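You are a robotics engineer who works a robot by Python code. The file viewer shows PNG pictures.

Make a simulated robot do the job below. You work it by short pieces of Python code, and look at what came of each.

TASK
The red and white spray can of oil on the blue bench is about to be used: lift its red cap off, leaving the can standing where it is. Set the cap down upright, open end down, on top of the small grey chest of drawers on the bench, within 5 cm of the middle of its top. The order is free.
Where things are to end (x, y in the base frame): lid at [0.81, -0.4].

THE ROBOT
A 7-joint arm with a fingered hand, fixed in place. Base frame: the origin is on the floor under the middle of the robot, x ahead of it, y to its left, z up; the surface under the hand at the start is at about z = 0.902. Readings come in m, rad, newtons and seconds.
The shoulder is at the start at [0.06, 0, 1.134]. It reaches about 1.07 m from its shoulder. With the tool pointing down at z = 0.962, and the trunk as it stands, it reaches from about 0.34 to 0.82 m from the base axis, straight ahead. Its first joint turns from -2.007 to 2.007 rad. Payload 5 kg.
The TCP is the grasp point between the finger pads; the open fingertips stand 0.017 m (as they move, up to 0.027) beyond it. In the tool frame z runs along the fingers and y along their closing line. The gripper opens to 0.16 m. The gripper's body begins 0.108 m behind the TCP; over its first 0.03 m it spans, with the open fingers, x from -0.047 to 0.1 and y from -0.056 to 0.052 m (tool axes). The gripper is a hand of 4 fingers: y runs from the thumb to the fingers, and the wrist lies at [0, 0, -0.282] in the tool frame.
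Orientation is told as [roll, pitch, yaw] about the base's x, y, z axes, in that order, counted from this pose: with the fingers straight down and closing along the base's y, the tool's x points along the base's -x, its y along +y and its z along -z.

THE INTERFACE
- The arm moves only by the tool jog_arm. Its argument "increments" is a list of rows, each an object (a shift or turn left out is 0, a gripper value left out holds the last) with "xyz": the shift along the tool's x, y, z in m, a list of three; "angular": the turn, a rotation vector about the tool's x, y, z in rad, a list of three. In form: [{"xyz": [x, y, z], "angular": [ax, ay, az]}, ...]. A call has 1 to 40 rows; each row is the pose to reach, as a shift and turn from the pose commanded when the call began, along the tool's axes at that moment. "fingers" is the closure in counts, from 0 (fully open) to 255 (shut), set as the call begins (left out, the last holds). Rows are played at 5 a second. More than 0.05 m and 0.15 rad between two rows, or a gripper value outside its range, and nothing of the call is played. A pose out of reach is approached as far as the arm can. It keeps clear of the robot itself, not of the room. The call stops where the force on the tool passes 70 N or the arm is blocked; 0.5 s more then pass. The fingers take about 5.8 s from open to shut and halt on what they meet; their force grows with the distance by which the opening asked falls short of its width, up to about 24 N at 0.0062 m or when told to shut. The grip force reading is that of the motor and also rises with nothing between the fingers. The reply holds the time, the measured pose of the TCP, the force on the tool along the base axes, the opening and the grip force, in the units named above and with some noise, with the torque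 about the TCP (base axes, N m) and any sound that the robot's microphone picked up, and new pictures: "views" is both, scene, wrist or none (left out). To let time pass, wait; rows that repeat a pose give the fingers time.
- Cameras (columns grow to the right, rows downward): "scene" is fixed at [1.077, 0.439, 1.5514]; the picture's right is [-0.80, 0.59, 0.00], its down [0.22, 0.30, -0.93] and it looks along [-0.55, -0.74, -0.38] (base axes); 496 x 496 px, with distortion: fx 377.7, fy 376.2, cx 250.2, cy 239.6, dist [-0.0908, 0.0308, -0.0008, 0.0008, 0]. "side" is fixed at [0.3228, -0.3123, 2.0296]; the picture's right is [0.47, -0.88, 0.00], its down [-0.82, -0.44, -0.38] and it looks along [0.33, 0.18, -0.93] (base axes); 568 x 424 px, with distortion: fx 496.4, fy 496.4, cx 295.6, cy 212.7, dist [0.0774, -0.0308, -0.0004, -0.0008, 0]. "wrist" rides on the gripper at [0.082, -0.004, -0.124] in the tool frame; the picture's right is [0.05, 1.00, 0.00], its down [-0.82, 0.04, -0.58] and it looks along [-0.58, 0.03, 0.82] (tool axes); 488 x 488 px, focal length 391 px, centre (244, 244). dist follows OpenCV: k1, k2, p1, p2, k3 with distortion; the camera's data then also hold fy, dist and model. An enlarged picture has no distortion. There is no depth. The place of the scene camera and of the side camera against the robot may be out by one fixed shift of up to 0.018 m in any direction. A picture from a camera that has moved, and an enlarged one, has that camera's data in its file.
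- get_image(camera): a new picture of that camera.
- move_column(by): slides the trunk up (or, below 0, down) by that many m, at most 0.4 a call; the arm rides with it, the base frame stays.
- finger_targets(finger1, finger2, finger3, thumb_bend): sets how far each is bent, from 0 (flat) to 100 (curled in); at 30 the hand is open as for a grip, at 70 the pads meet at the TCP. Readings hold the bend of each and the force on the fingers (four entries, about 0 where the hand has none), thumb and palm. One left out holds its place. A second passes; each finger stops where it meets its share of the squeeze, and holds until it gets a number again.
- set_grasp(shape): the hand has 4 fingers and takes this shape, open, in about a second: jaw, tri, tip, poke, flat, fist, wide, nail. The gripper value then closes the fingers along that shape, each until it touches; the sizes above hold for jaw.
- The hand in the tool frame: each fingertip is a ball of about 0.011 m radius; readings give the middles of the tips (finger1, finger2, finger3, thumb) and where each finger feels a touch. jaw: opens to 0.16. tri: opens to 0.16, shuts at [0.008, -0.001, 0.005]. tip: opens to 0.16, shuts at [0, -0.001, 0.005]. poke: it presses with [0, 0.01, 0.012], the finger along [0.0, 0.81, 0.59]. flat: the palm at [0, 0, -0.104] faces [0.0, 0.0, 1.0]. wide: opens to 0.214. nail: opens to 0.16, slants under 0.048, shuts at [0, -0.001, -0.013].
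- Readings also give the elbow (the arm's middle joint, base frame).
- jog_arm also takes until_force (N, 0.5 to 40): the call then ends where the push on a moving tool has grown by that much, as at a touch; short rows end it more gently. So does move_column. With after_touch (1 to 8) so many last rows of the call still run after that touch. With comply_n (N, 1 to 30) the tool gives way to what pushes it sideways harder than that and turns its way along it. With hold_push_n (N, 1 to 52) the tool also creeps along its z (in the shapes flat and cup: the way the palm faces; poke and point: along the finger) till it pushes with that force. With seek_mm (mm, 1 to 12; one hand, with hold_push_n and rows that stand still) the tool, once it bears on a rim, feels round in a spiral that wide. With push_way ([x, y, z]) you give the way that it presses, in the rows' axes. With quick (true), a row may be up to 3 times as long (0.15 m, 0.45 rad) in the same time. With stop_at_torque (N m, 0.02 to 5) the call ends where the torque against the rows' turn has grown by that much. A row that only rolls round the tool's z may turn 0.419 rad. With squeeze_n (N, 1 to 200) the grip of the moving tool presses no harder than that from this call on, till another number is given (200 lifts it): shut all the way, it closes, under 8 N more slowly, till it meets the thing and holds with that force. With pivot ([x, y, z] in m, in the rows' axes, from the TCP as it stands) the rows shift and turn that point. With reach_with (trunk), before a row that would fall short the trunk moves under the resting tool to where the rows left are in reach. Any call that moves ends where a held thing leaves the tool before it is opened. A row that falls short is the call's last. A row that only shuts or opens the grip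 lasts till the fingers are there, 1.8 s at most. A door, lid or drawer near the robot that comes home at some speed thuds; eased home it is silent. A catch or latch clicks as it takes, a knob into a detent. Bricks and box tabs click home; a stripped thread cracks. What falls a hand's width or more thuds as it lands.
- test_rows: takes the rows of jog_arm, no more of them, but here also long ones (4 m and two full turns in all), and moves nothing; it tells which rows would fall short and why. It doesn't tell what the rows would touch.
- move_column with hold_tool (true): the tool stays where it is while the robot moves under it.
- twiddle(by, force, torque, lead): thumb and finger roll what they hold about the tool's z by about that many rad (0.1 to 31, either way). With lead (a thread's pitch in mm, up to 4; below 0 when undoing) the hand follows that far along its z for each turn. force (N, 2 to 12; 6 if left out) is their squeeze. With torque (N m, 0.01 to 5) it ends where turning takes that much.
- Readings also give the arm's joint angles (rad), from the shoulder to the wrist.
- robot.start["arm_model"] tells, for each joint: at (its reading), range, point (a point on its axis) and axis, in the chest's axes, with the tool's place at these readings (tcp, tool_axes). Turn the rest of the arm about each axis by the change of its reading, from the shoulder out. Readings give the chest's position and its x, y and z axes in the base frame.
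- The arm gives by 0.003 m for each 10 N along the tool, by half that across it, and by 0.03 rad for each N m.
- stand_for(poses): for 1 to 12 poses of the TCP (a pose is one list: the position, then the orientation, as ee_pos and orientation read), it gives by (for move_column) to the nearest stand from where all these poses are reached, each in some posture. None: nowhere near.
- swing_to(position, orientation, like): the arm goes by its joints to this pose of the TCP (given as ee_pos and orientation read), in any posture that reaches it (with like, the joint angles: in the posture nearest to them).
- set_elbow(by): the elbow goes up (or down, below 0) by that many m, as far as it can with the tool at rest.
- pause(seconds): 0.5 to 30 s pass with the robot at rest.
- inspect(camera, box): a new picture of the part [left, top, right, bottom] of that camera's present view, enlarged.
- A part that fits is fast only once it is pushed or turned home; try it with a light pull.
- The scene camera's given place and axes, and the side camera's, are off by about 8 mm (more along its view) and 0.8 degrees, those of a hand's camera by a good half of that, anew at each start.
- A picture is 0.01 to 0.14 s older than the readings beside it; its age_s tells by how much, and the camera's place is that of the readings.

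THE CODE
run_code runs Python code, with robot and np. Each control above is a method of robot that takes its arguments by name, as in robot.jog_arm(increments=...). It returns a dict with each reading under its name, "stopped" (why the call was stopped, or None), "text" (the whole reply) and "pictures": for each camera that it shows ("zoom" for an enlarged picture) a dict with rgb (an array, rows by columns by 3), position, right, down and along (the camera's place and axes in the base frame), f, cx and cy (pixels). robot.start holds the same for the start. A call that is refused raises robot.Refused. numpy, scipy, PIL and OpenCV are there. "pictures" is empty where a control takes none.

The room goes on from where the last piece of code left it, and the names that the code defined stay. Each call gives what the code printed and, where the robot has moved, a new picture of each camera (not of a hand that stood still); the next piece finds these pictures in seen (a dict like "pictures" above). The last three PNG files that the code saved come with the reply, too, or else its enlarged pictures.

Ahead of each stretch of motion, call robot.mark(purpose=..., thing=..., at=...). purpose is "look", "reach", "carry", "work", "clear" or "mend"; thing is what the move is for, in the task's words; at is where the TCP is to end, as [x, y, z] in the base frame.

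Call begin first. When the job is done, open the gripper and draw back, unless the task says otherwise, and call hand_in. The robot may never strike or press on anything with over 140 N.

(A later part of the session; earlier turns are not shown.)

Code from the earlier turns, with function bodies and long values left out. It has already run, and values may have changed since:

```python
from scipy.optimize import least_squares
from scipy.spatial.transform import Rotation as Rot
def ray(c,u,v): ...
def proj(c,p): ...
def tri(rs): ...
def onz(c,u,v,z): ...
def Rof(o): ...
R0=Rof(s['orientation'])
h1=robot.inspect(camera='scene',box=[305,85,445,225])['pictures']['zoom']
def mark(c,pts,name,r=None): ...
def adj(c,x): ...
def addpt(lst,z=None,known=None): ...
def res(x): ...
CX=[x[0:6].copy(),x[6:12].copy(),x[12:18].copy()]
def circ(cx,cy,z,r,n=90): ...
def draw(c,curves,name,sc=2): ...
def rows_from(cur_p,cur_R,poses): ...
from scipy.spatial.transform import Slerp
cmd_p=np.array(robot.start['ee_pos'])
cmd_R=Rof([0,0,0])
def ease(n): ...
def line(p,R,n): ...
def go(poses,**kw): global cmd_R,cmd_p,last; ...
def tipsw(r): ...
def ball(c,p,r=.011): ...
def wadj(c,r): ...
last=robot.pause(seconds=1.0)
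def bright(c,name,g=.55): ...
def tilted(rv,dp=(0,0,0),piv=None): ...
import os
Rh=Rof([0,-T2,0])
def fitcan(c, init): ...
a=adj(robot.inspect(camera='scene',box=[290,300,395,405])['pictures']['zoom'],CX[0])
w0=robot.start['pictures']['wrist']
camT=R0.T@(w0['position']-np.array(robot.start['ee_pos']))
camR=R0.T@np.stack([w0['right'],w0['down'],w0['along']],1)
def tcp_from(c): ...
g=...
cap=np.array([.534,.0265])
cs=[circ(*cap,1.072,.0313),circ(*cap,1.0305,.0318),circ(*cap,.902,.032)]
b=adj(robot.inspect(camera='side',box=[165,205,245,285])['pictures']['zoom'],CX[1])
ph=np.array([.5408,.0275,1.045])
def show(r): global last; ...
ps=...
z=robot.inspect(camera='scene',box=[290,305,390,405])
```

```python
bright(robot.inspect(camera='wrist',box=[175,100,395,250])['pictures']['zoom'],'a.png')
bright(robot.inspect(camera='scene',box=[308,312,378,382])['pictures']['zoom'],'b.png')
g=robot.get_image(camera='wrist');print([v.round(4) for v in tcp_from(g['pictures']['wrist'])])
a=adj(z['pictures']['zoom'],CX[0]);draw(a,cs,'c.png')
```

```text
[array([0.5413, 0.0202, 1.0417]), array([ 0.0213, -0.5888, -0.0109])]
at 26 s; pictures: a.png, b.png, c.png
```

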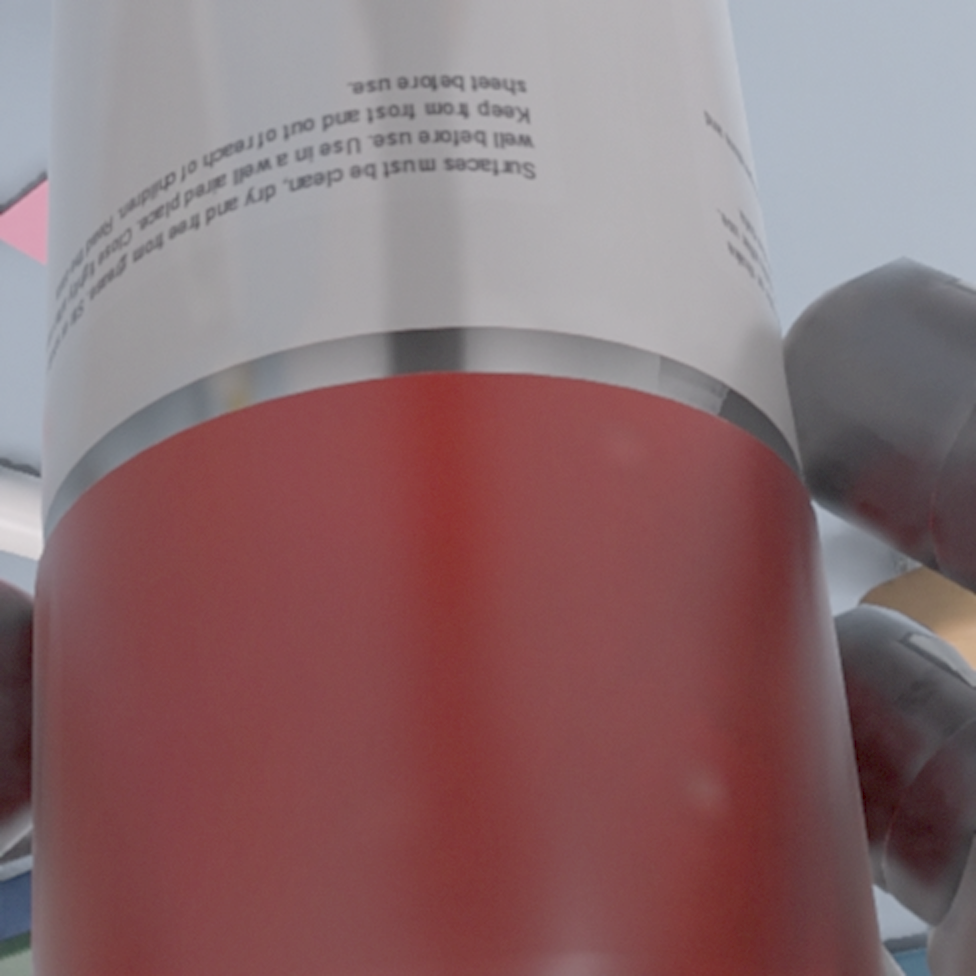

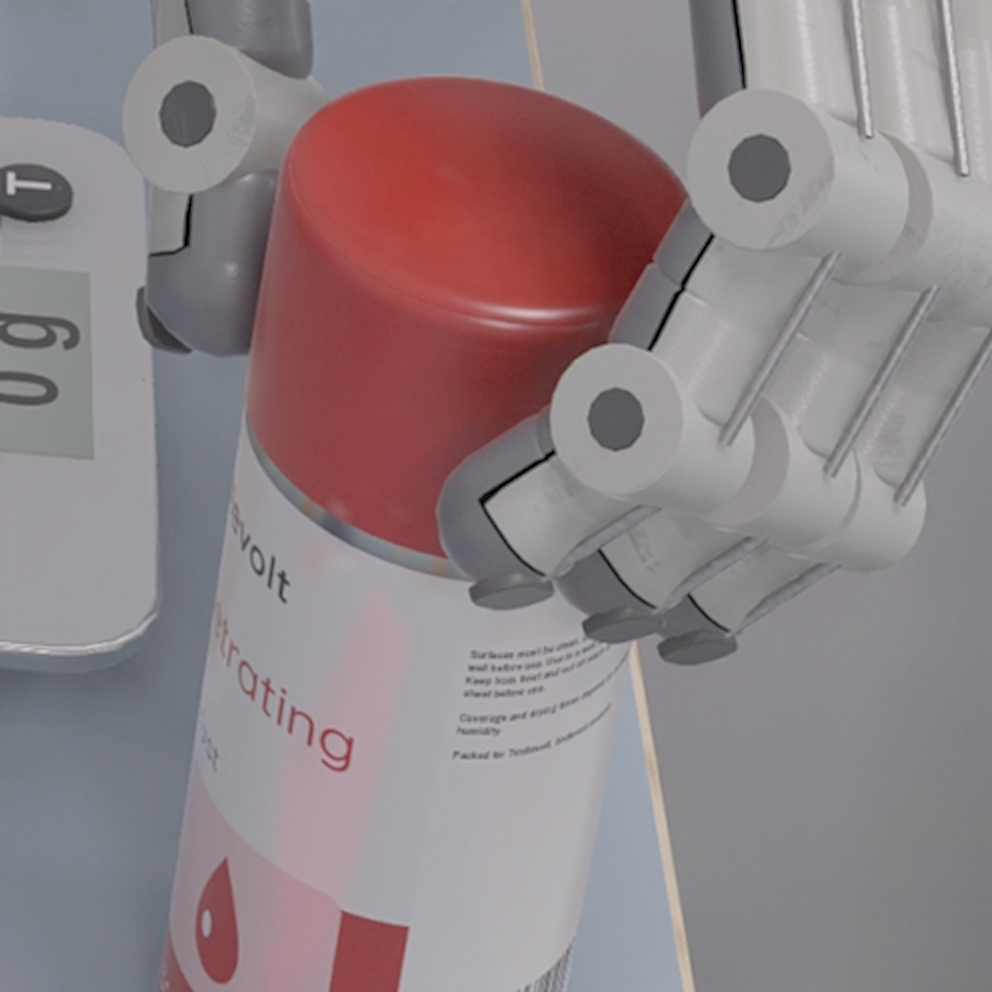

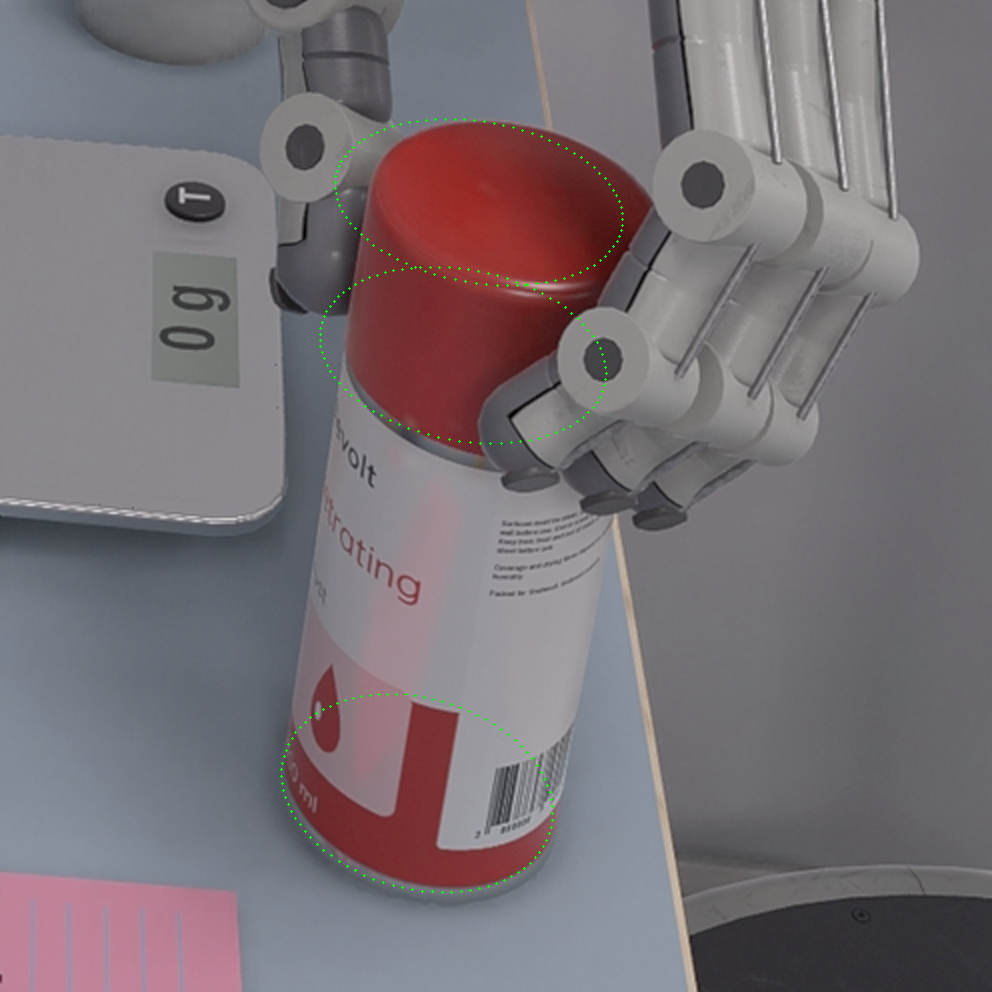

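```python
robot.mark(purpose='mend',thing='spray can: let it stand upright and go over it for a new grip',at=[.534,.06,1.115])
show(robot.finger_targets(thumb_bend=30))
z=robot.inspect(camera='scene',box=[290,305,390,405])
a=adj(z['pictures']['zoom'],CX[0]);draw(a,cs,'c.png')
```

```text
time_s: 27.2
ee_pos: [0.5417, 0.0193, 1.043]
orientation: [0.012, -0.591, -0.005]
ft_force: [-0.6, -0.6, 0.2]
mean force: [-0.04, 0.0, 0.48]
ft_torque: [0.0, 0.01, 0.01]
opening: 0.1018
finger_force: 0.0
shape: fingers
bend: [50.0, 48.0, 49.0, 54.0]
finger forces: [0.1, 0.1, 0.0, 0.0, 0.0, 0.0]
fingertips: [[0.0304, 0.0518, 0.0082], [0.0001, 0.0549, 0.0076], [-0.03, 0.0531, 0.0063], [0.0001, -0.0616, 0.0088]]
joint angles: [-0.033, -0.063, 0.016, 2.405, -0.15, 0.239, -1.497]
elbow: [0.0745, -0.0008, 1.5258]
trunk travel left (down, up): [-0.743, 0.247]
chest position: [0.0003, 0.0, 1.1355]
chest axes: [[1.0, 0.0, 0.0], [0.0, 1.0, -0.0001], [0.0, 0.0001, 1.0]]
tips [[0.5209, 0.0713, 1.0198], [0.5458, 0.0743, 1.0372], [0.57, 0.0723, 1.055], [0.5466, -0.0422, 1.035]]
at 27 s; pictures: scene, wrist, side, c.png
```

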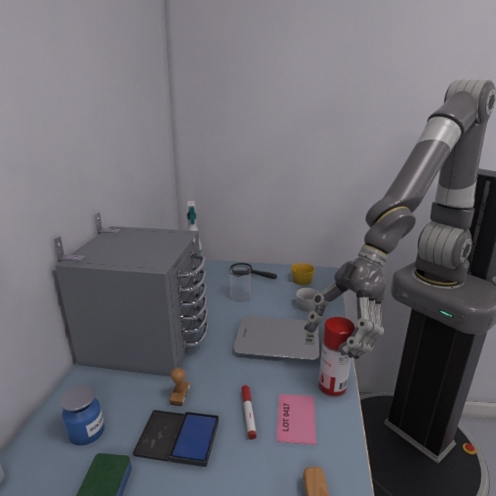

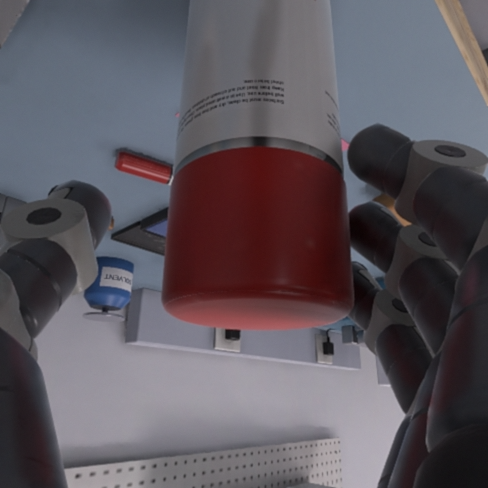

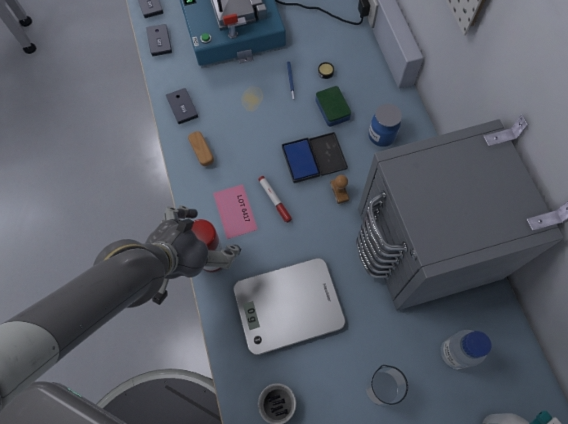

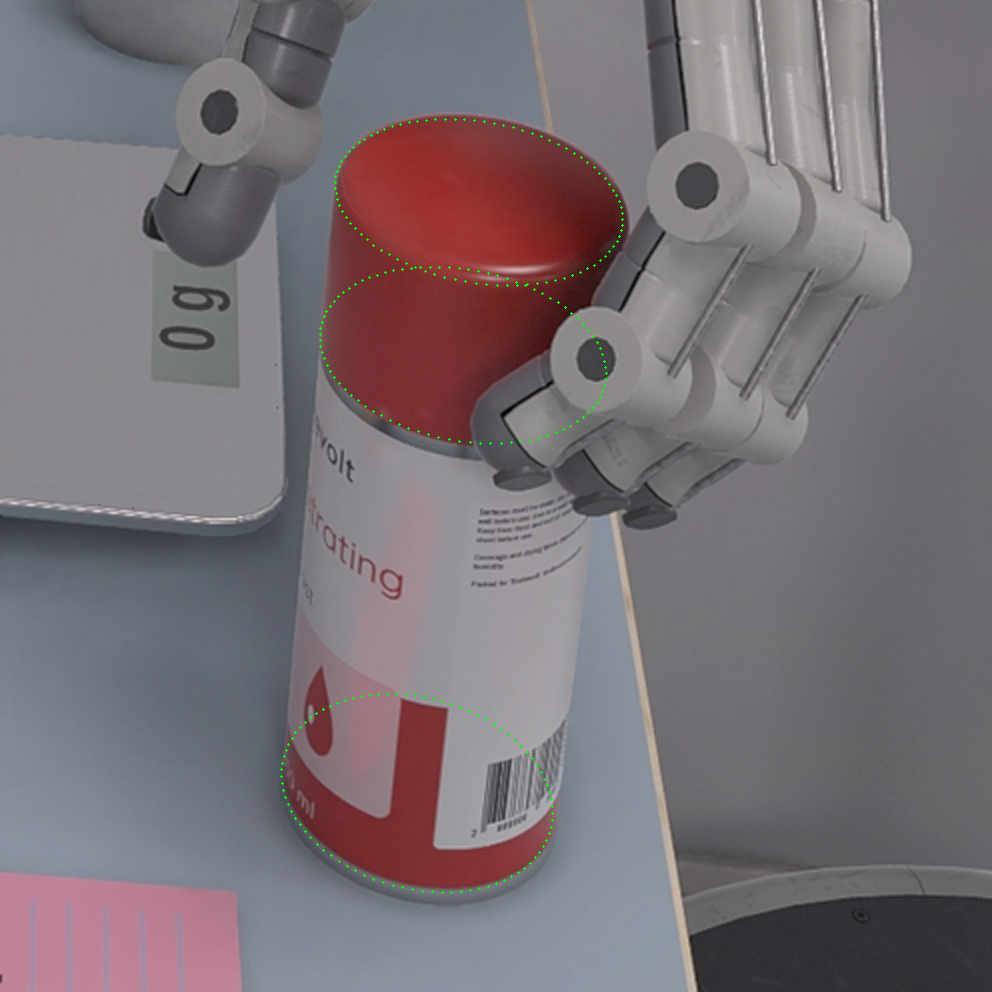

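```python
def path(ways,n):
    # smooth path through way-poses [(p,R),...] from the commanded pose
    from scipy.interpolate import CubicSpline
    Ps=np.array([cmd_p]+[w[0] for w in ways],float);Rs=Rot.from_matrix([cmd_R]+[w[1] for w in ways])
    d=np.r_[0,np.cumsum(np.linalg.norm(np.diff(Ps,axis=0),axis=1)+.15*(Rs[:-1].inv()*Rs[1:]).magnitude())];d/=d[-1]
    from scipy.interpolate import PchipInterpolator
    f=PchipInterpolator(d,Ps);sl=Slerp(d,Rs)
    return [(f(min(s,1)),sl(min(s,1)).as_matrix()) for s in ease(n)]
Rc=Rof([-.30,0,0])
ps=path([([.538,.030,1.08],Rof([-.04,-.45,0])),([.534,.055,1.125],Rc)],10)
print(robot.test_rows(increments=rows_from(cmd_p,cmd_R,ps))['text'])
go(ps)
```

```text
every row is in reach
fingertips at the last pose, as now bent (base frame): [[0.505, 0.101, 1.103], [0.535, 0.105, 1.103], [0.565, 0.103, 1.104], [0.535, -0.007, 1.136]]
time_s: 29.5
ee_pos: [0.5345, 0.0563, 1.1254]
orientation: [-0.306, -0.01, -0.001]
ft_force: [-0.5, 0.9, -0.1]
ft_torque: [0.0, 0.0, 0.0]
opening: 0.1335
finger_force: 0.2
shape: fingers
bend: [50.0, 48.0, 49.0, 30.0]
finger forces: [0.1, 0.1, 0.1, 0.0, 0.1, 0.1]
fingertips: [[0.0304, 0.0518, 0.0082], [0.0001, 0.0549, 0.0076], [-0.03, 0.0531, 0.0063], [0.0002, -0.0938, 0.0045]]
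joint angles: [-0.14, 0.197, 0.171, 1.763, -0.791, 1.532, -1.597]
elbow: [0.1701, 0.0231, 1.5067]
joints allow a turn about the tool's z of: [4.712, -1.396]
trunk travel left (down, up): [-0.743, 0.247]
chest position: [0.0007, 0.0001, 1.1355]
chest axes: [[1.0, 0.0, -0.0004], [0.0, 1.0, -0.0001], [0.0004, 0.0001, 1.0]]
tips [[ 0.5044  0.1033  1.1017]
 [ 0.5347  0.1064  1.1016]
 [ 0.5648  0.105   1.1037]
 [ 0.534  -0.0345  1.1494]]
at 29 s; pictures: scene, wrist, side
```

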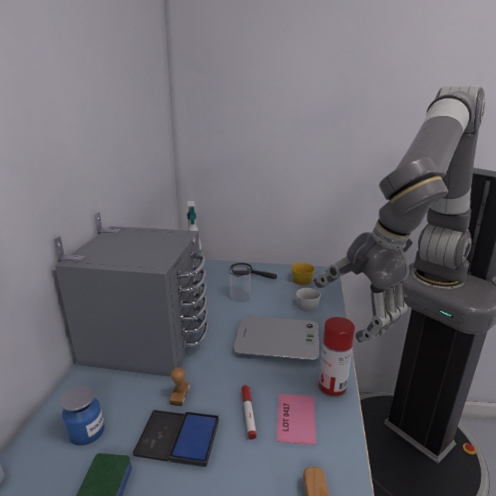

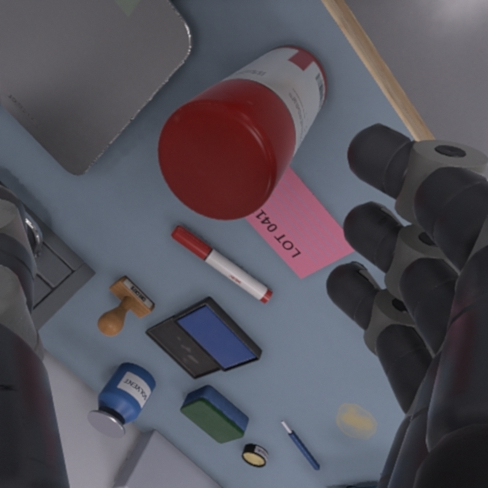

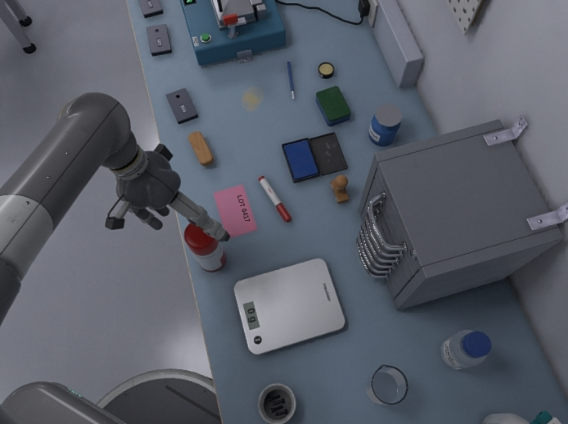

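```python
robot.mark(purpose='reach',thing='spray can and red cap: shape the fingers for the new grip',at=[.534,.056,1.125])
def brief(r):
    global last
    last=r
    print(r['time_s'],r['bend'],r['fingertips'],r['finger forces'],r.get('touch'),r.get('mean force'),r['ft_torque'],r['stopped'],r.get('sound'))
brief(robot.finger_targets(finger1=82,finger2=76,finger3=88))
prev=np.array(last['fingertips'])
for i in range(8):
    brief(robot.pause(seconds=.5))
    cur=np.array(last['fingertips'])
    if np.abs(cur-prev).max()<.002 or np.abs(np.array(last['bend'][:3])-[82,76,88]).max()<1:break
    prev=cur
bright(robot.inspect(camera='scene',box=[295,225,425,355])['pictures']['zoom'],'b.png',.7)
```

```text
30.7 [71.0, 67.0, 71.0, 25.0] [[0.03, 0.0109, -0.0014], [0.0001, 0.0199, 0.003], [-0.0296, 0.0144, -0.0013], [-0.0001, -0.0956, 0.0032]] [0.0, 0.0, 0.0, 0.0, 0.0, 0.0] None [-0.08, -0.16, 0.11] [-0.01, 0.0, -0.03] None None
31.2 [79.0, 73.0, 79.0, 31.0] [[0.03, -0.0055, -0.0104], [-0.0003, 0.0057, -0.0006], [-0.0294, -0.0044, -0.0119], [-0.0005, -0.0952, 0.0038]] [0.0, 0.0, 0.1, 0.0, 0.0, 0.0] None [0.09, -0.37, -0.13] [0.0, 0.0, 0.01] None None
31.7 [82.0, 76.0, 87.0, 30.0] [[0.0296, -0.012, -0.0145], [-0.0002, -0.0017, -0.003], [-0.03, -0.0177, -0.0242], [0.0, -0.0967, 0.0034]] [0.0, 0.0, 0.0, 0.0, 0.1, 0.0] None [0.2, -0.55, -0.14] [-0.03, -0.01, -0.02] None None
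32.2 [82.0, 76.0, 88.0, 30.0] [[0.0296, -0.012, -0.0145], [-0.0002, -0.0017, -0.003], [-0.03, -0.0191, -0.0261], [0.0, -0.0967, 0.0034]] [0.0, 0.0, 0.1, 0.1, 0.1, 0.0] None [-0.16, 0.18, -0.23] [0.03, -0.02, -0.01] None None
at 32 s; pictures: scene, wrist, side, b.png
```

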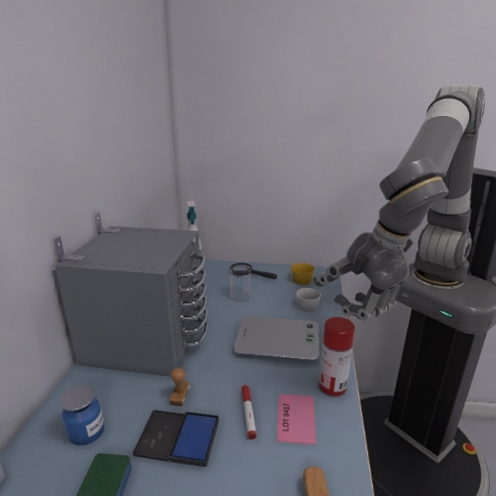

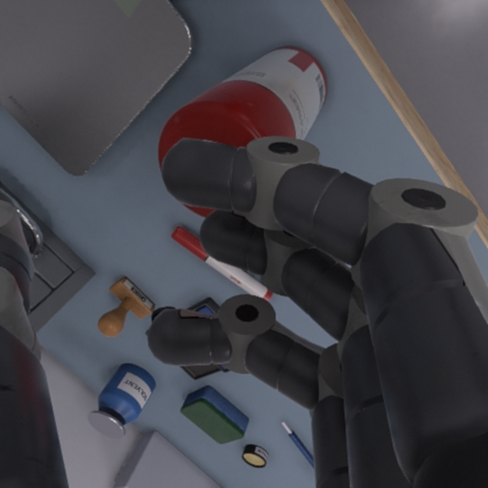

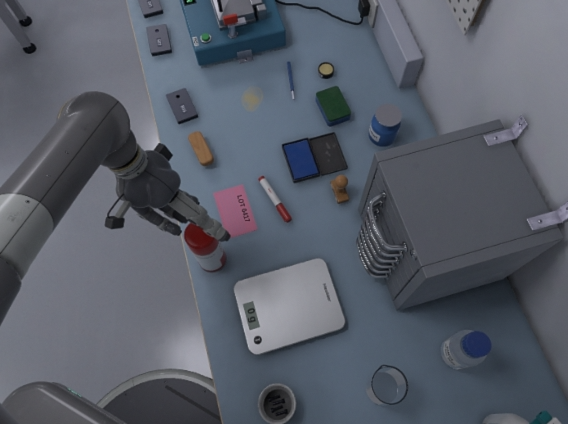

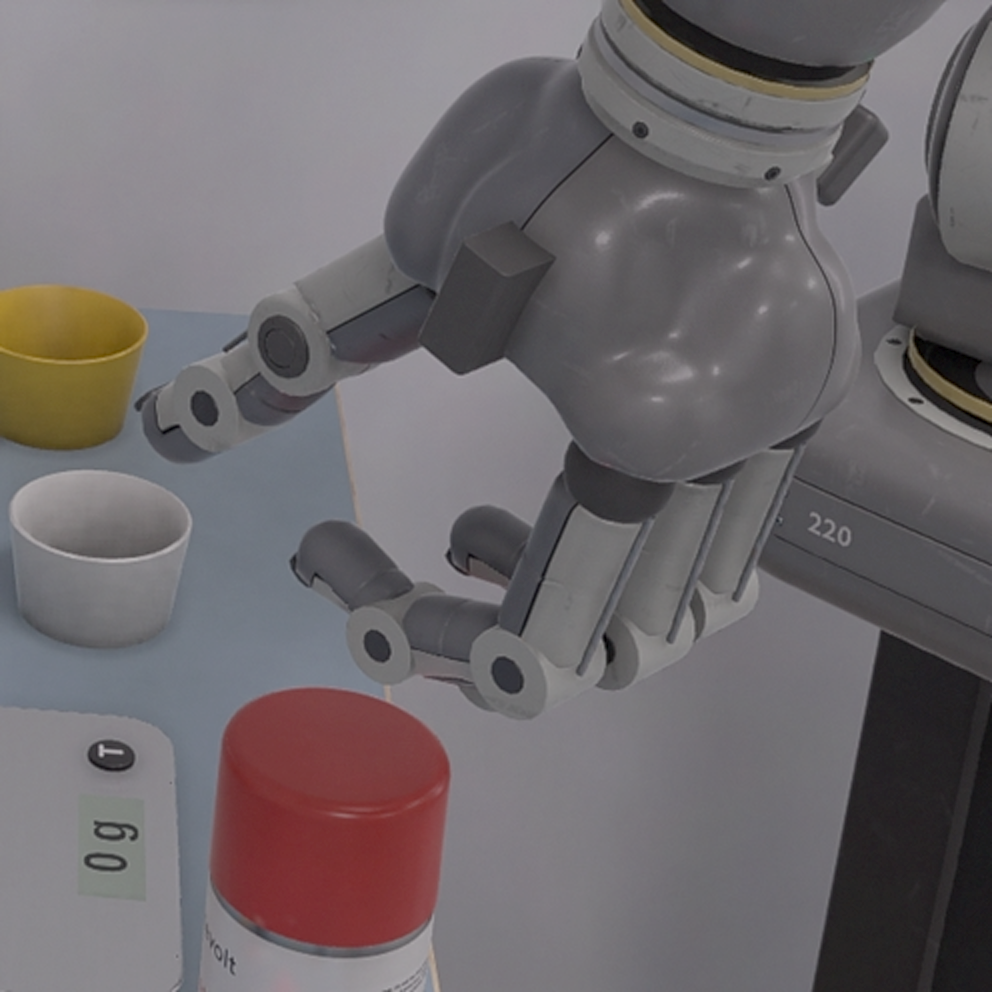

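```python
def toolyz(c,uv,p,o,xt):
    R=Rof(o);oo,d=ray(c,*uv);oo=R.T@(oo-np.array(p));d=R.T@d
    return (oo+d*(xt-oo[0])/d[0])[1:].round(4)
def zoomcam(box): return adj(robot.inspect(camera='scene',box=box)['pictures']['zoom'],CX[0])
W0=adj(w0,CX[2]);p00=robot.start['ee_pos'];o00=robot.start['orientation']
HW=.0135
print('wrist cam, thumb distal knuckle')
for ty,uv in [(-.0661,(17,222)),(-.0562,(44,223)),(-.0422,(76,222)),(-.0272,(117,222))]: print(ty,toolyz(W0,uv,p00,o00,HW))
print('scene')
H1=adj(h1,CX[0])
for uv,xt in [((165,728),0),((153,651),-HW),((209,523),-HW),((365,340),0)]: print('b30',toolyz(H1,np.array(uv)/2,p00,o00,xt))
Z=zoomcam([300,255,420,375])
for uv,xt in [((200,255),0),((199,165),-HW),((232,22),-HW)]: print('b44',toolyz(Z,np.array(uv)/2,[.515,.0275,1.1357],[.001,-.486,-.003],xt))
Z=zoomcam([295,225,425,355])
for uv,xt in [((178,425),0),((204,408),-HW),((283,348),-HW)]: print('now thumb',toolyz(Z,np.array(uv)/2,last['ee_pos'],last['orientation'],xt))
for uv,xt in [((335,557),-.03),((377,646),-.042),((507,675),-.042),((615,475),-.03)]: print('now f3',toolyz(Z,np.array(uv)/2,last['ee_pos'],last['orientation'],xt))
for uv in [(284,148),(424,198)]: print('f1 82',toolyz(W0,uv,p00,o00,.042))
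print(sorted(os.listdir('pics'))[-70:])
```

```text
wrist cam, thumb distal knuckle
-0.0661 [-0.0701 -0.0205]
-0.0562 [-0.0619 -0.0204]
-0.0422 [-0.0525 -0.0191]
-0.0272 [-0.04  -0.018]
scene
b30 [-0.0914  0.0058]
b30 [-0.0859 -0.0189]
b30 [-0.0699 -0.0559]
b30 [-0.0361 -0.1044]
b44 [-0.0653  0.004 ]
b44 [-0.0675 -0.0197]
b44 [-0.0759 -0.0591]
now thumb [-0.0998  0.0071]
now thumb [-0.0852 -0.0174]
now thumb [-0.0693 -0.0535]
now f3 [-0.0208 -0.0256]
now f3 [ 0.0065 -0.0242]
now f3 [ 0.04   -0.0475]
now f3 [ 0.0354 -0.1064]
f1 82 [ 0.0099 -0.0214]
f1 82 [ 0.0389 -0.0472]
['066_side.json', '066_side.png', '066_wrist.json', '066_wrist.png', '069_wrist.json', '069_wrist.png', '070_zoom.json', '070_zoom.png', '071_scene.json', '071_scene.png', '071_side.json', '071_side.png', '071_wrist.json', '071_wrist.png', '072_wrist.json', '072_wrist.png', '073_wrist.json', '073_wrist.png', '074_wrist.json', '074_wrist.png', '075_zoom.json', '075_zoom.png', '078_scene.json', '078_scene.png', '078_side.json', '078_side.png', '078_wrist.json', '078_wrist.png', '080_zoom.json', '080_zoom.png', '081_zoom.json', '081_zoom.png', '082_scene.json', '082_scene.png', '082_side.json', '082_side.png', '082_wrist.json', '082_wrist.png', '083_zoom.json', '083_zoom.png', '084_zoom.json', '084_zoom.png', '085_wrist.json', '085_wrist.png', '087_zoom.json', '087_zoom.png', '088_scene.json', '088_scene.png', '088_side.json', '088_side.png', '088_wrist.json', '088_wrist.png', '091_scene.json', '091_scene.png', '091_side.json', '091_side.png', '091_wrist.json', '091_wrist.png', '096_zoom.json', '096_zoom.png', '097_scene.json', '097_scene.png', '097_side.json', '097_side.png', '097_wrist.json', '097_wrist.png', '098_zoom.json', '098_zoom.png', '099_zoom.json', '099_zoom.png']
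at 32 s; pictures: 098_zoom.png, 099_zoom.png
```

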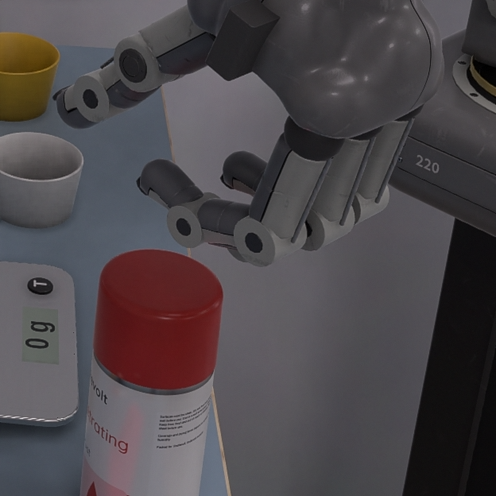

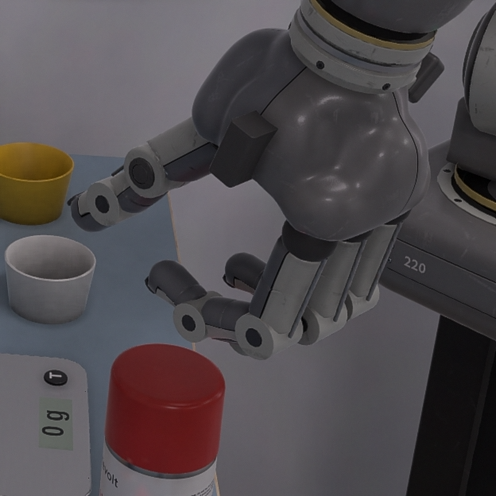

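```python
L=np.array([.058,.040,.026]);B0=np.array([.035,-.104])
def fk(q):
    a=np.radians([q[0],q[0]-q[1],q[0]-q[1]-q[2]]);return B0+np.array([L@np.sin(a),L@np.cos(a)])
def ik(t,k=.62):
    s=least_squares(lambda x:fk([x[0],x[1],k*x[1]])-t,[20,40]);return np.array([s.x[0],s.x[1],k*s.x[1]])
Q={n:ik(np.array(t)) for n,t in {30:(.091,.006),40:(.071,.006),45:(.061,.006),49:(.053,.006),55:(.041,.006),70:(.011,.006),76:(-.0017,-.003),82:(-.012,-.0145),88:(-.0191,-.0261)}.items()}
for n in Q:print(n,Q[n].round(1))
Q[100]=Q[70]+(Q[88]-Q[70])*30/18
for a,b in [(49,88),(49,82),(49,76),(40,100),(45,100),(49,100),(55,100)]:
    P=np.array([fk(Q[a]+s*(Q[b]-Q[a])) for s in np.linspace(0,.9,60)])
    print(a,b,[ (y,round(float(np.interp(-y,-P[:,0],P[:,1])),4)) for y in (.02,.0144,.011,.006,-.0045)])
```

```text
30 [32.5  8.4  5.2]
40 [39.2 32.  19.8]
45 [37.6 37.  22.9]
49 [35.3 39.6 24.5]
55 [30.5 41.6 25.8]
70 [12.5 37.7 23.4]
76 [ 9.9 45.7 28.3]
82 [ 7.6 54.1 33.5]
88 [ 5.1 61.4 38.1]
49 88 [(0.02, 0.0006), (0.0144, -0.0016), (0.011, -0.0031), (0.006, -0.0057), (-0.0045, -0.0124)]
49 82 [(0.02, 0.0019), (0.0144, 0.0), (0.011, -0.0013), (0.006, -0.0035), (-0.0045, -0.0092)]
49 76 [(0.02, 0.0041), (0.0144, 0.0028), (0.011, 0.0018), (0.006, 0.0001), (-0.0045, -0.0009)]
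40 100 [(0.02, -0.0004), (0.0144, -0.0031), (0.011, -0.005), (0.006, -0.0081), (-0.0045, -0.0166)]
45 100 [(0.02, -0.0013), (0.0144, -0.004), (0.011, -0.0059), (0.006, -0.009), (-0.0045, -0.0175)]
49 100 [(0.02, -0.0014), (0.0144, -0.0041), (0.011, -0.0059), (0.006, -0.0091), (-0.0045, -0.0175)]
55 100 [(0.02, -0.0002), (0.0144, -0.0029), (0.011, -0.0048), (0.006, -0.0079), (-0.0045, -0.0165)]
at 32 s; pictures: none, as the robot has not moved
```

```python
Rd=Rof([-.087,0,0]);pd=np.array([.5335,.0495,1.0328])
robot.mark(purpose='reach',thing='spray can body (middle finger) and red cap (thumb, outer fingers)',at=pd.tolist())
brief(robot.finger_targets(finger1=50,finger2=64.5,finger3=50,thumb_bend=36))
ps=path([([.5335,.057,1.085],Rof([-.12,0,0])),([.5335,.054,1.05],Rd),(pd,Rd)],12)
print(robot.test_rows(increments=rows_from(cmd_p,cmd_R,ps))['text'])
assert min(last['fingertips'][i][1] for i in (0,2))>.008
go(ps)
bright(robot.inspect(camera='scene',box=[290,280,410,400])['pictures']['zoom'],'b.png',.7)
g=robot.get_image(camera='wrist');print([v.round(4) for v in tcp_from(g['pictures']['wrist'])])
w=wadj(g['pictures']['wrist'],last);draw(w,cs+[ball(w,p) for p in tipsw(last)],'w.png')
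```

```text
33.4 [64.0, 64.0, 72.0, 37.0] [[0.0303, 0.0246, 0.0052], [-0.0001, 0.0215, 0.0061], [-0.0297, 0.0114, -0.0025], [0.0004, -0.0857, 0.0039]] [0.1, 0.0, 0.1, 0.0, 0.0, 0.1] None [-0.05, 0.12, -0.34] [0.0, -0.01, 0.0] None None
every row is in reach
fingertips at the last pose, as now bent (base frame): [[0.505, 0.072, 1.026], [0.535, 0.07, 1.026], [0.565, 0.06, 1.036], [0.535, -0.037, 1.038]]
time_s: 36.1
ee_pos: [0.5347, 0.0492, 1.0345]
orientation: [-0.099, -0.005, -0.003]
ft_force: [-0.1, -0.2, -0.1]
ft_torque: [0.01, 0.01, 0.02]
opening: 0.1247
finger_force: 0.2
shape: fingers
bend: [50.0, 64.0, 50.0, 37.0]
finger forces: [0.0, 0.2, 0.1, 0.0, 0.1, 0.0]
fingertips: [[0.0294, 0.0506, 0.0053], [-0.0001, 0.0215, 0.0061], [-0.03, 0.0501, 0.0064], [0.0004, -0.0857, 0.0039]]
joint angles: [-0.023, 0.244, 0.157, 1.92, -0.483, 1.175, -1.623]
elbow: [0.1908, 0.009, 1.4993]
joints allow a turn about the tool's z of: [6.283, -1.396]
trunk travel left (down, up): [-0.743, 0.247]
chest position: [0.0004, 0.0, 1.1355]
chest axes: [[1.0, 0.0, -0.0001], [0.0, 1.0, -0.0001], [0.0001, 0.0001, 1.0]]
tips [[ 0.5055  0.0991  1.0241]
 [ 0.5349  0.07    1.0263]
 [ 0.5649  0.0983  1.0233]
 [ 0.534  -0.0365  1.0391]]
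[array([0.535 , 0.0489, 1.0339]), array([-0.0982, -0.0064, -0.0036])]
at 36 s; pictures: scene, wrist, side, b.png, w.png
```

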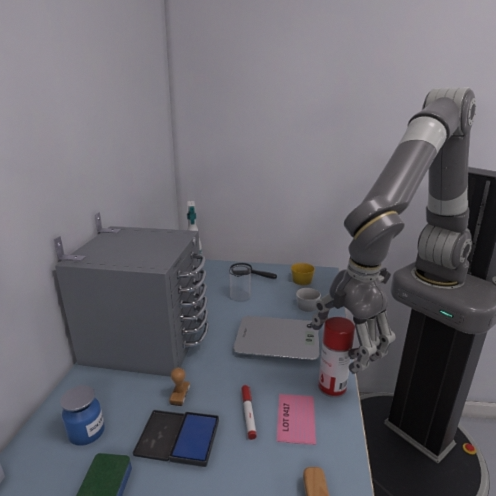

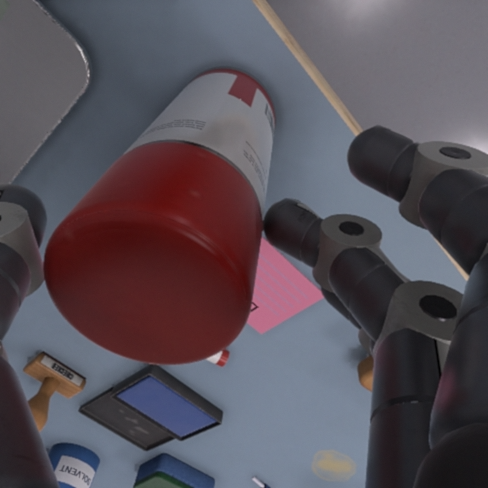

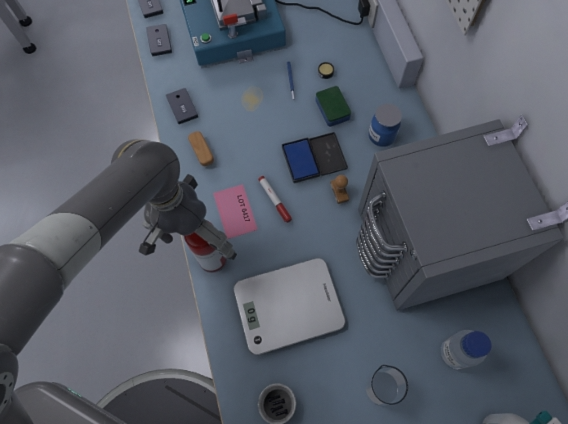

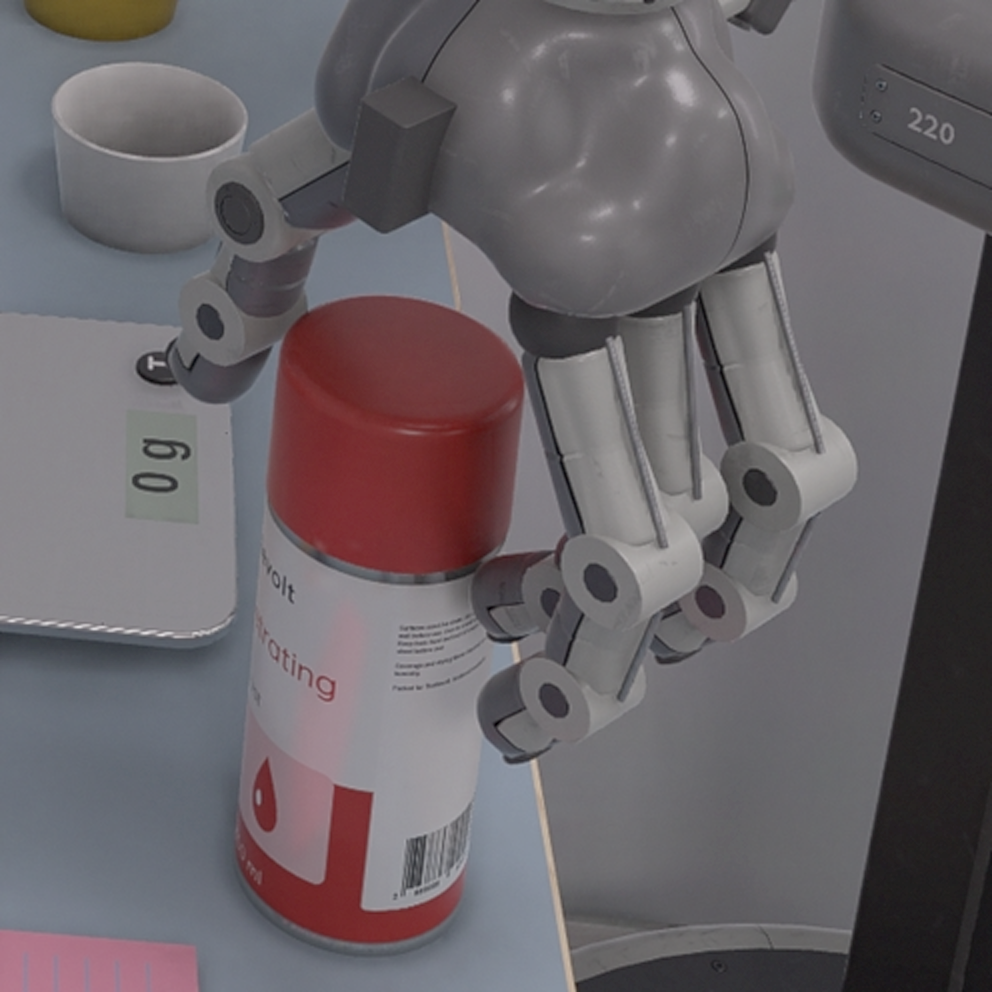

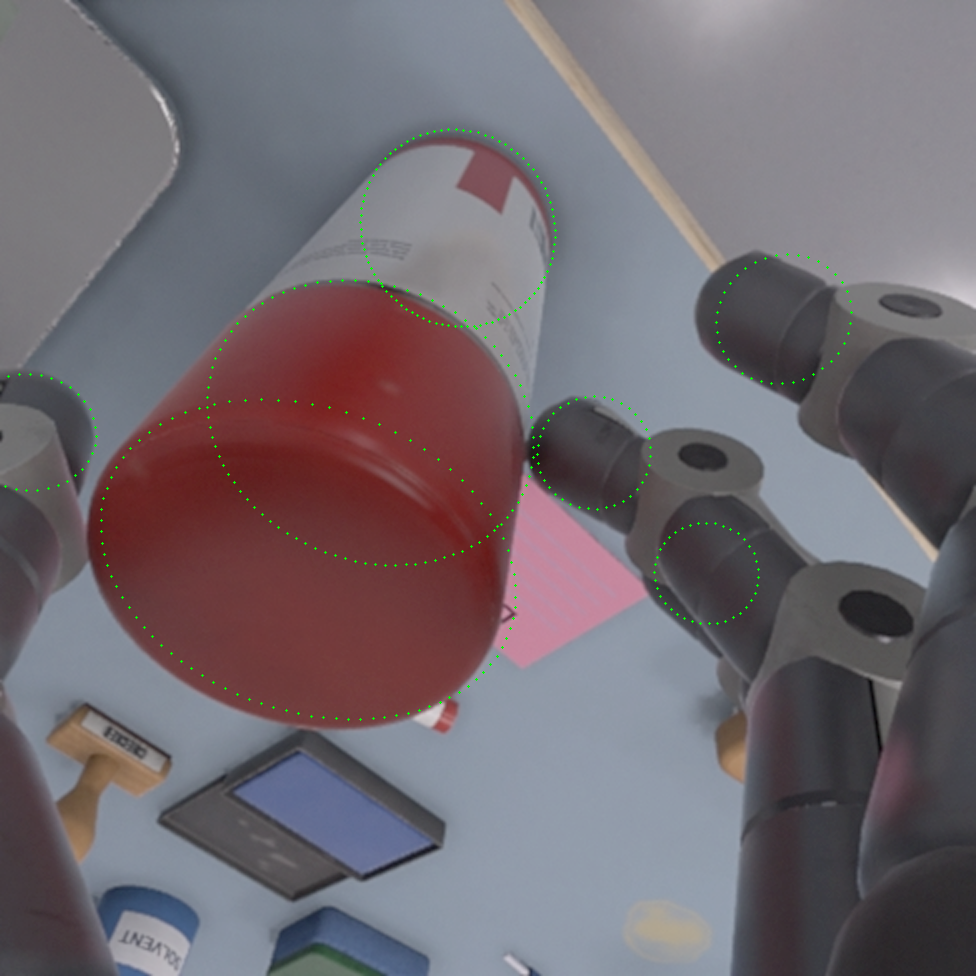

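```python
show(robot.finger_targets(thumb_bend=45.5))
```

```text
time_s: 37.3
ee_pos: [0.5348, 0.0494, 1.0348]
orientation: [-0.095, -0.005, -0.004]
ft_force: [-0.5, 0.2, -0.1]
mean force: [-0.06, -0.1, -0.01]
ft_torque: [0.09, 0.0, 0.02]
opening: 0.0979
finger_force: 4.0
shape: fingers
bend: [50.0, 62.0, 50.0, 50.0]
finger forces: [0.0, 4.3, 0.0, 0.0, 4.2, 0.0]
fingertips: [[0.0294, 0.0506, 0.0053], [0.0002, 0.0274, 0.0069], [-0.03, 0.0501, 0.0064], [0.0, -0.0575, 0.0029]]
touch: [-, [-0.0003, 0.018, 0.0072], -, [0.0016, -0.0479, 0.0024]]
joint angles: [-0.021, 0.243, 0.157, 1.92, -0.48, 1.173, -1.628]
elbow: [0.1908, 0.009, 1.4993]
trunk travel left (down, up): [-0.743, 0.247]
chest position: [0.0003, 0.0, 1.1355]
chest axes: [[1.0, 0.0, 0.0], [0.0, 1.0, -0.0001], [0.0, 0.0001, 1.0]]
tips [[0.5057, 0.0994, 1.0246], [0.5348, 0.076, 1.0253], [0.5651, 0.0985, 1.0238], [0.5346, -0.0081, 1.0374]]
touch [None, [0.5352, 0.0666, 1.0259], None, [0.533, 0.0015, 1.0369]]
at 37 s; pictures: scene, wrist, side
```

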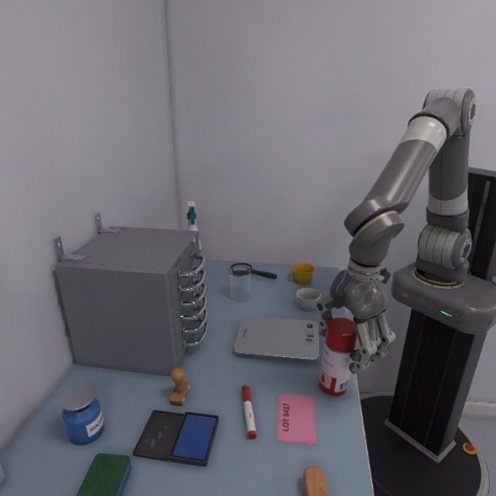

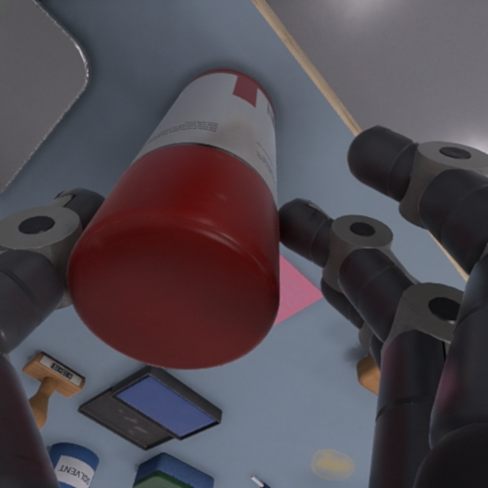

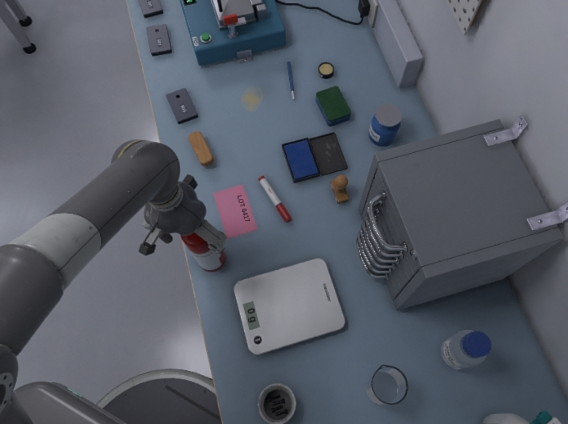

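```python
show(robot.finger_targets(finger2=69))
```

```text
time_s: 39.1
ee_pos: [0.5353, 0.048, 1.0353]
orientation: [-0.094, -0.005, -0.004]
ft_force: [-1.0, -0.4, 2.6]
mean force: [-0.49, 0.32, 1.12]
ft_torque: [0.03, 0.02, 0.02]
opening: 0.1063
finger_force: 4.3
shape: fingers
bend: [50.0, 63.0, 50.0, 47.0]
finger forces: [0.1, 4.0, 0.0, 0.0, 4.3, 0.0]
fingertips: [[0.0294, 0.0506, 0.0053], [-0.0001, 0.022, 0.0111], [-0.03, 0.0501, 0.0064], [-0.0002, -0.067, 0.0057]]
touch: [-, [0.0004, 0.0124, 0.0111], -, [0.0023, -0.0546, -0.0226]]
joint angles: [-0.019, 0.243, 0.157, 1.918, -0.478, 1.175, -1.63]
elbow: [0.1908, 0.009, 1.4993]
trunk travel left (down, up): [-0.743, 0.247]
chest position: [0.0001, -0.0001, 1.1356]
chest axes: [[1.0, -0.0001, 0.0002], [0.0001, 1.0, 0.0], [-0.0002, 0.0, 1.0]]
tips [[0.5062, 0.098, 1.0251], [0.5355, 0.0689, 1.0222], [0.5656, 0.0972, 1.0244], [0.5352, -0.0192, 1.0359]]
touch [None, [0.535, 0.0593, 1.0231], None, [0.5327, -0.0042, 1.0629]]
at 39 s; pictures: scene, wrist, side
```

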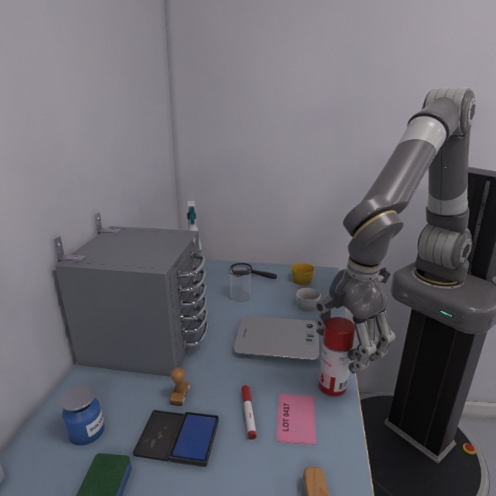

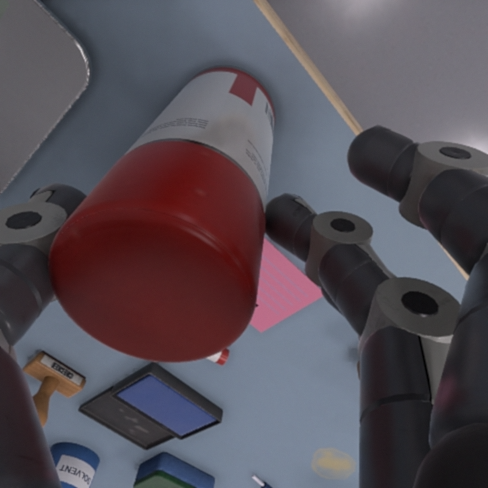

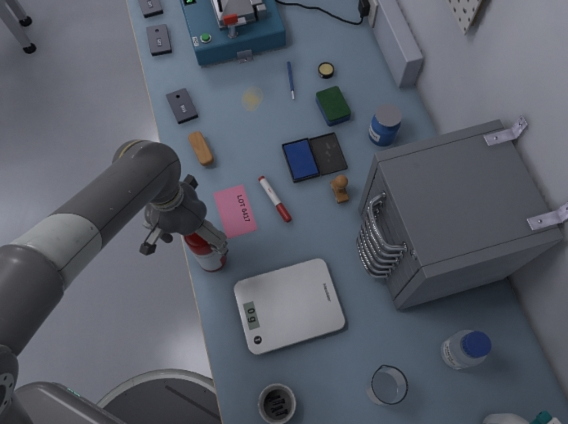

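```python
robot.mark(purpose='work',thing='red cap: push it up with the outer fingers while the middle finger holds the can',at=[.535,.048,1.035])
show(robot.finger_targets(finger1=92,finger3=92,thumb_bend=46))
```

```text
time_s: 40.4
ee_pos: [0.5342, 0.049, 1.0343]
orientation: [-0.097, -0.005, -0.004]
ft_force: [-0.7, 0.8, 0.5]
mean force: [-0.02, -0.03, 0.83]
ft_torque: [0.04, -0.01, 0.0]
opening: 0.0695
finger_force: 2.5
shape: fingers
bend: [73.0, 63.0, 73.0, 46.0]
finger forces: [1.6, 0.4, 1.3, 0.0, 2.5, 0.1]
fingertips: [[0.0305, 0.0077, -0.0047], [0.0001, 0.0218, 0.0098], [-0.03, 0.0075, -0.0035], [0.0007, -0.07, 0.0057]]
touch: [[0.0228, 0.0026, 0.0003], -, [-0.0233, 0.0004, -0.0022], [0.0023, -0.0561, -0.0259]]
joint angles: [-0.021, 0.244, 0.157, 1.918, -0.48, 1.173, -1.627]
elbow: [0.1908, 0.009, 1.4993]
trunk travel left (down, up): [-0.743, 0.247]
chest position: [0.0003, 0.0, 1.1355]
chest axes: [[1.0, 0.0, 0.0], [0.0, 1.0, -0.0001], [0.0, 0.0001, 1.0]]
tips [[0.5037, 0.0572, 1.0381], [0.5342, 0.0697, 1.0224], [0.5642, 0.0567, 1.0372], [0.5332, -0.0212, 1.0354]]
touch [[0.5114, 0.0516, 1.0336], None, [0.5575, 0.0495, 1.0366], [0.5315, -0.0043, 1.0655]]
at 40 s; pictures: scene, wrist, side
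```

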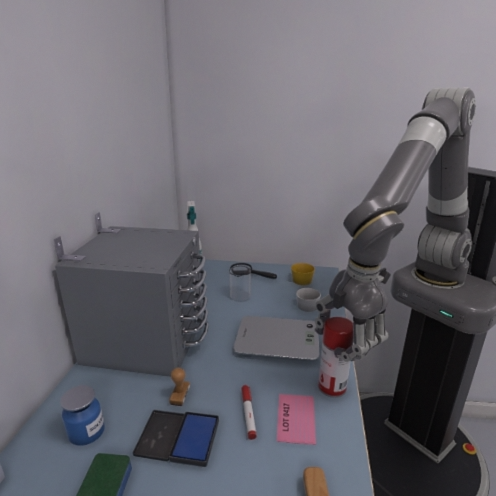

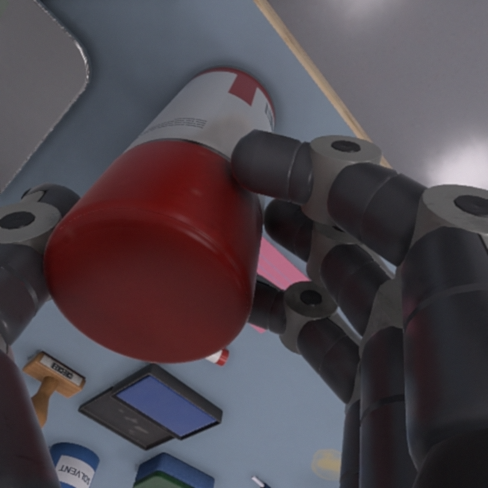

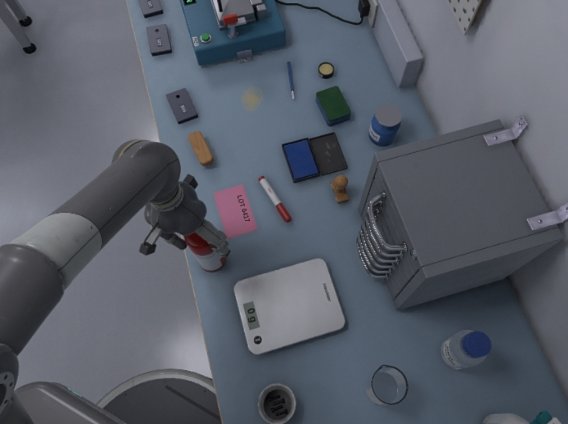

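```python
show(robot.finger_targets(finger1=92,finger2=75,finger3=92,thumb_bend=50))
bright(robot.inspect(camera='scene',box=[290,300,395,405])['pictures']['zoom'],'b.png',.7)
```

```text
time_s: 41.4
ee_pos: [0.5343, 0.049, 1.0346]
orientation: [-0.092, -0.004, -0.003]
ft_force: [-0.5, -0.7, 1.6]
mean force: [-0.36, 0.9, 1.04]
ft_torque: [0.11, 0.02, -0.01]
opening: 0.0622
finger_force: 26.4
shape: fingers
bend: [74.0, 64.0, 74.0, 46.0]
finger forces: [9.8, 8.6, 9.9, 0.0, 24.9, 0.0]
fingertips: [[0.0299, 0.007, -0.0036], [-0.0006, 0.0195, 0.0096], [-0.03, 0.0075, -0.0035], [0.0, -0.0635, 0.0056]]
touch: [[0.0247, 0.0021, -0.0004], [0.0, 0.0123, 0.0102], [-0.0255, 0.0012, -0.0026], [0.0011, -0.0537, -0.0199]]
joint angles: [-0.017, 0.244, 0.157, 1.918, -0.475, 1.173, -1.634]
elbow: [0.1908, 0.009, 1.4993]
trunk travel left (down, up): [-0.743, 0.247]
chest position: [0.0003, 0.0, 1.1355]
chest axes: [[1.0, 0.0, 0.0], [0.0, 1.0, -0.0001], [0.0, 0.0001, 1.0]]
heard: pop
tips [[0.5044, 0.0564, 1.0374], [0.535, 0.0675, 1.0233], [0.5643, 0.0567, 1.0375], [0.5341, -0.0147, 1.0349]]
touch [[0.5096, 0.0512, 1.0347], [0.5344, 0.0603, 1.0233], [0.5598, 0.0504, 1.0372], [0.5329, -0.0026, 1.0593]]
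at 41 s; pictures: scene, wrist, side, b.png
```

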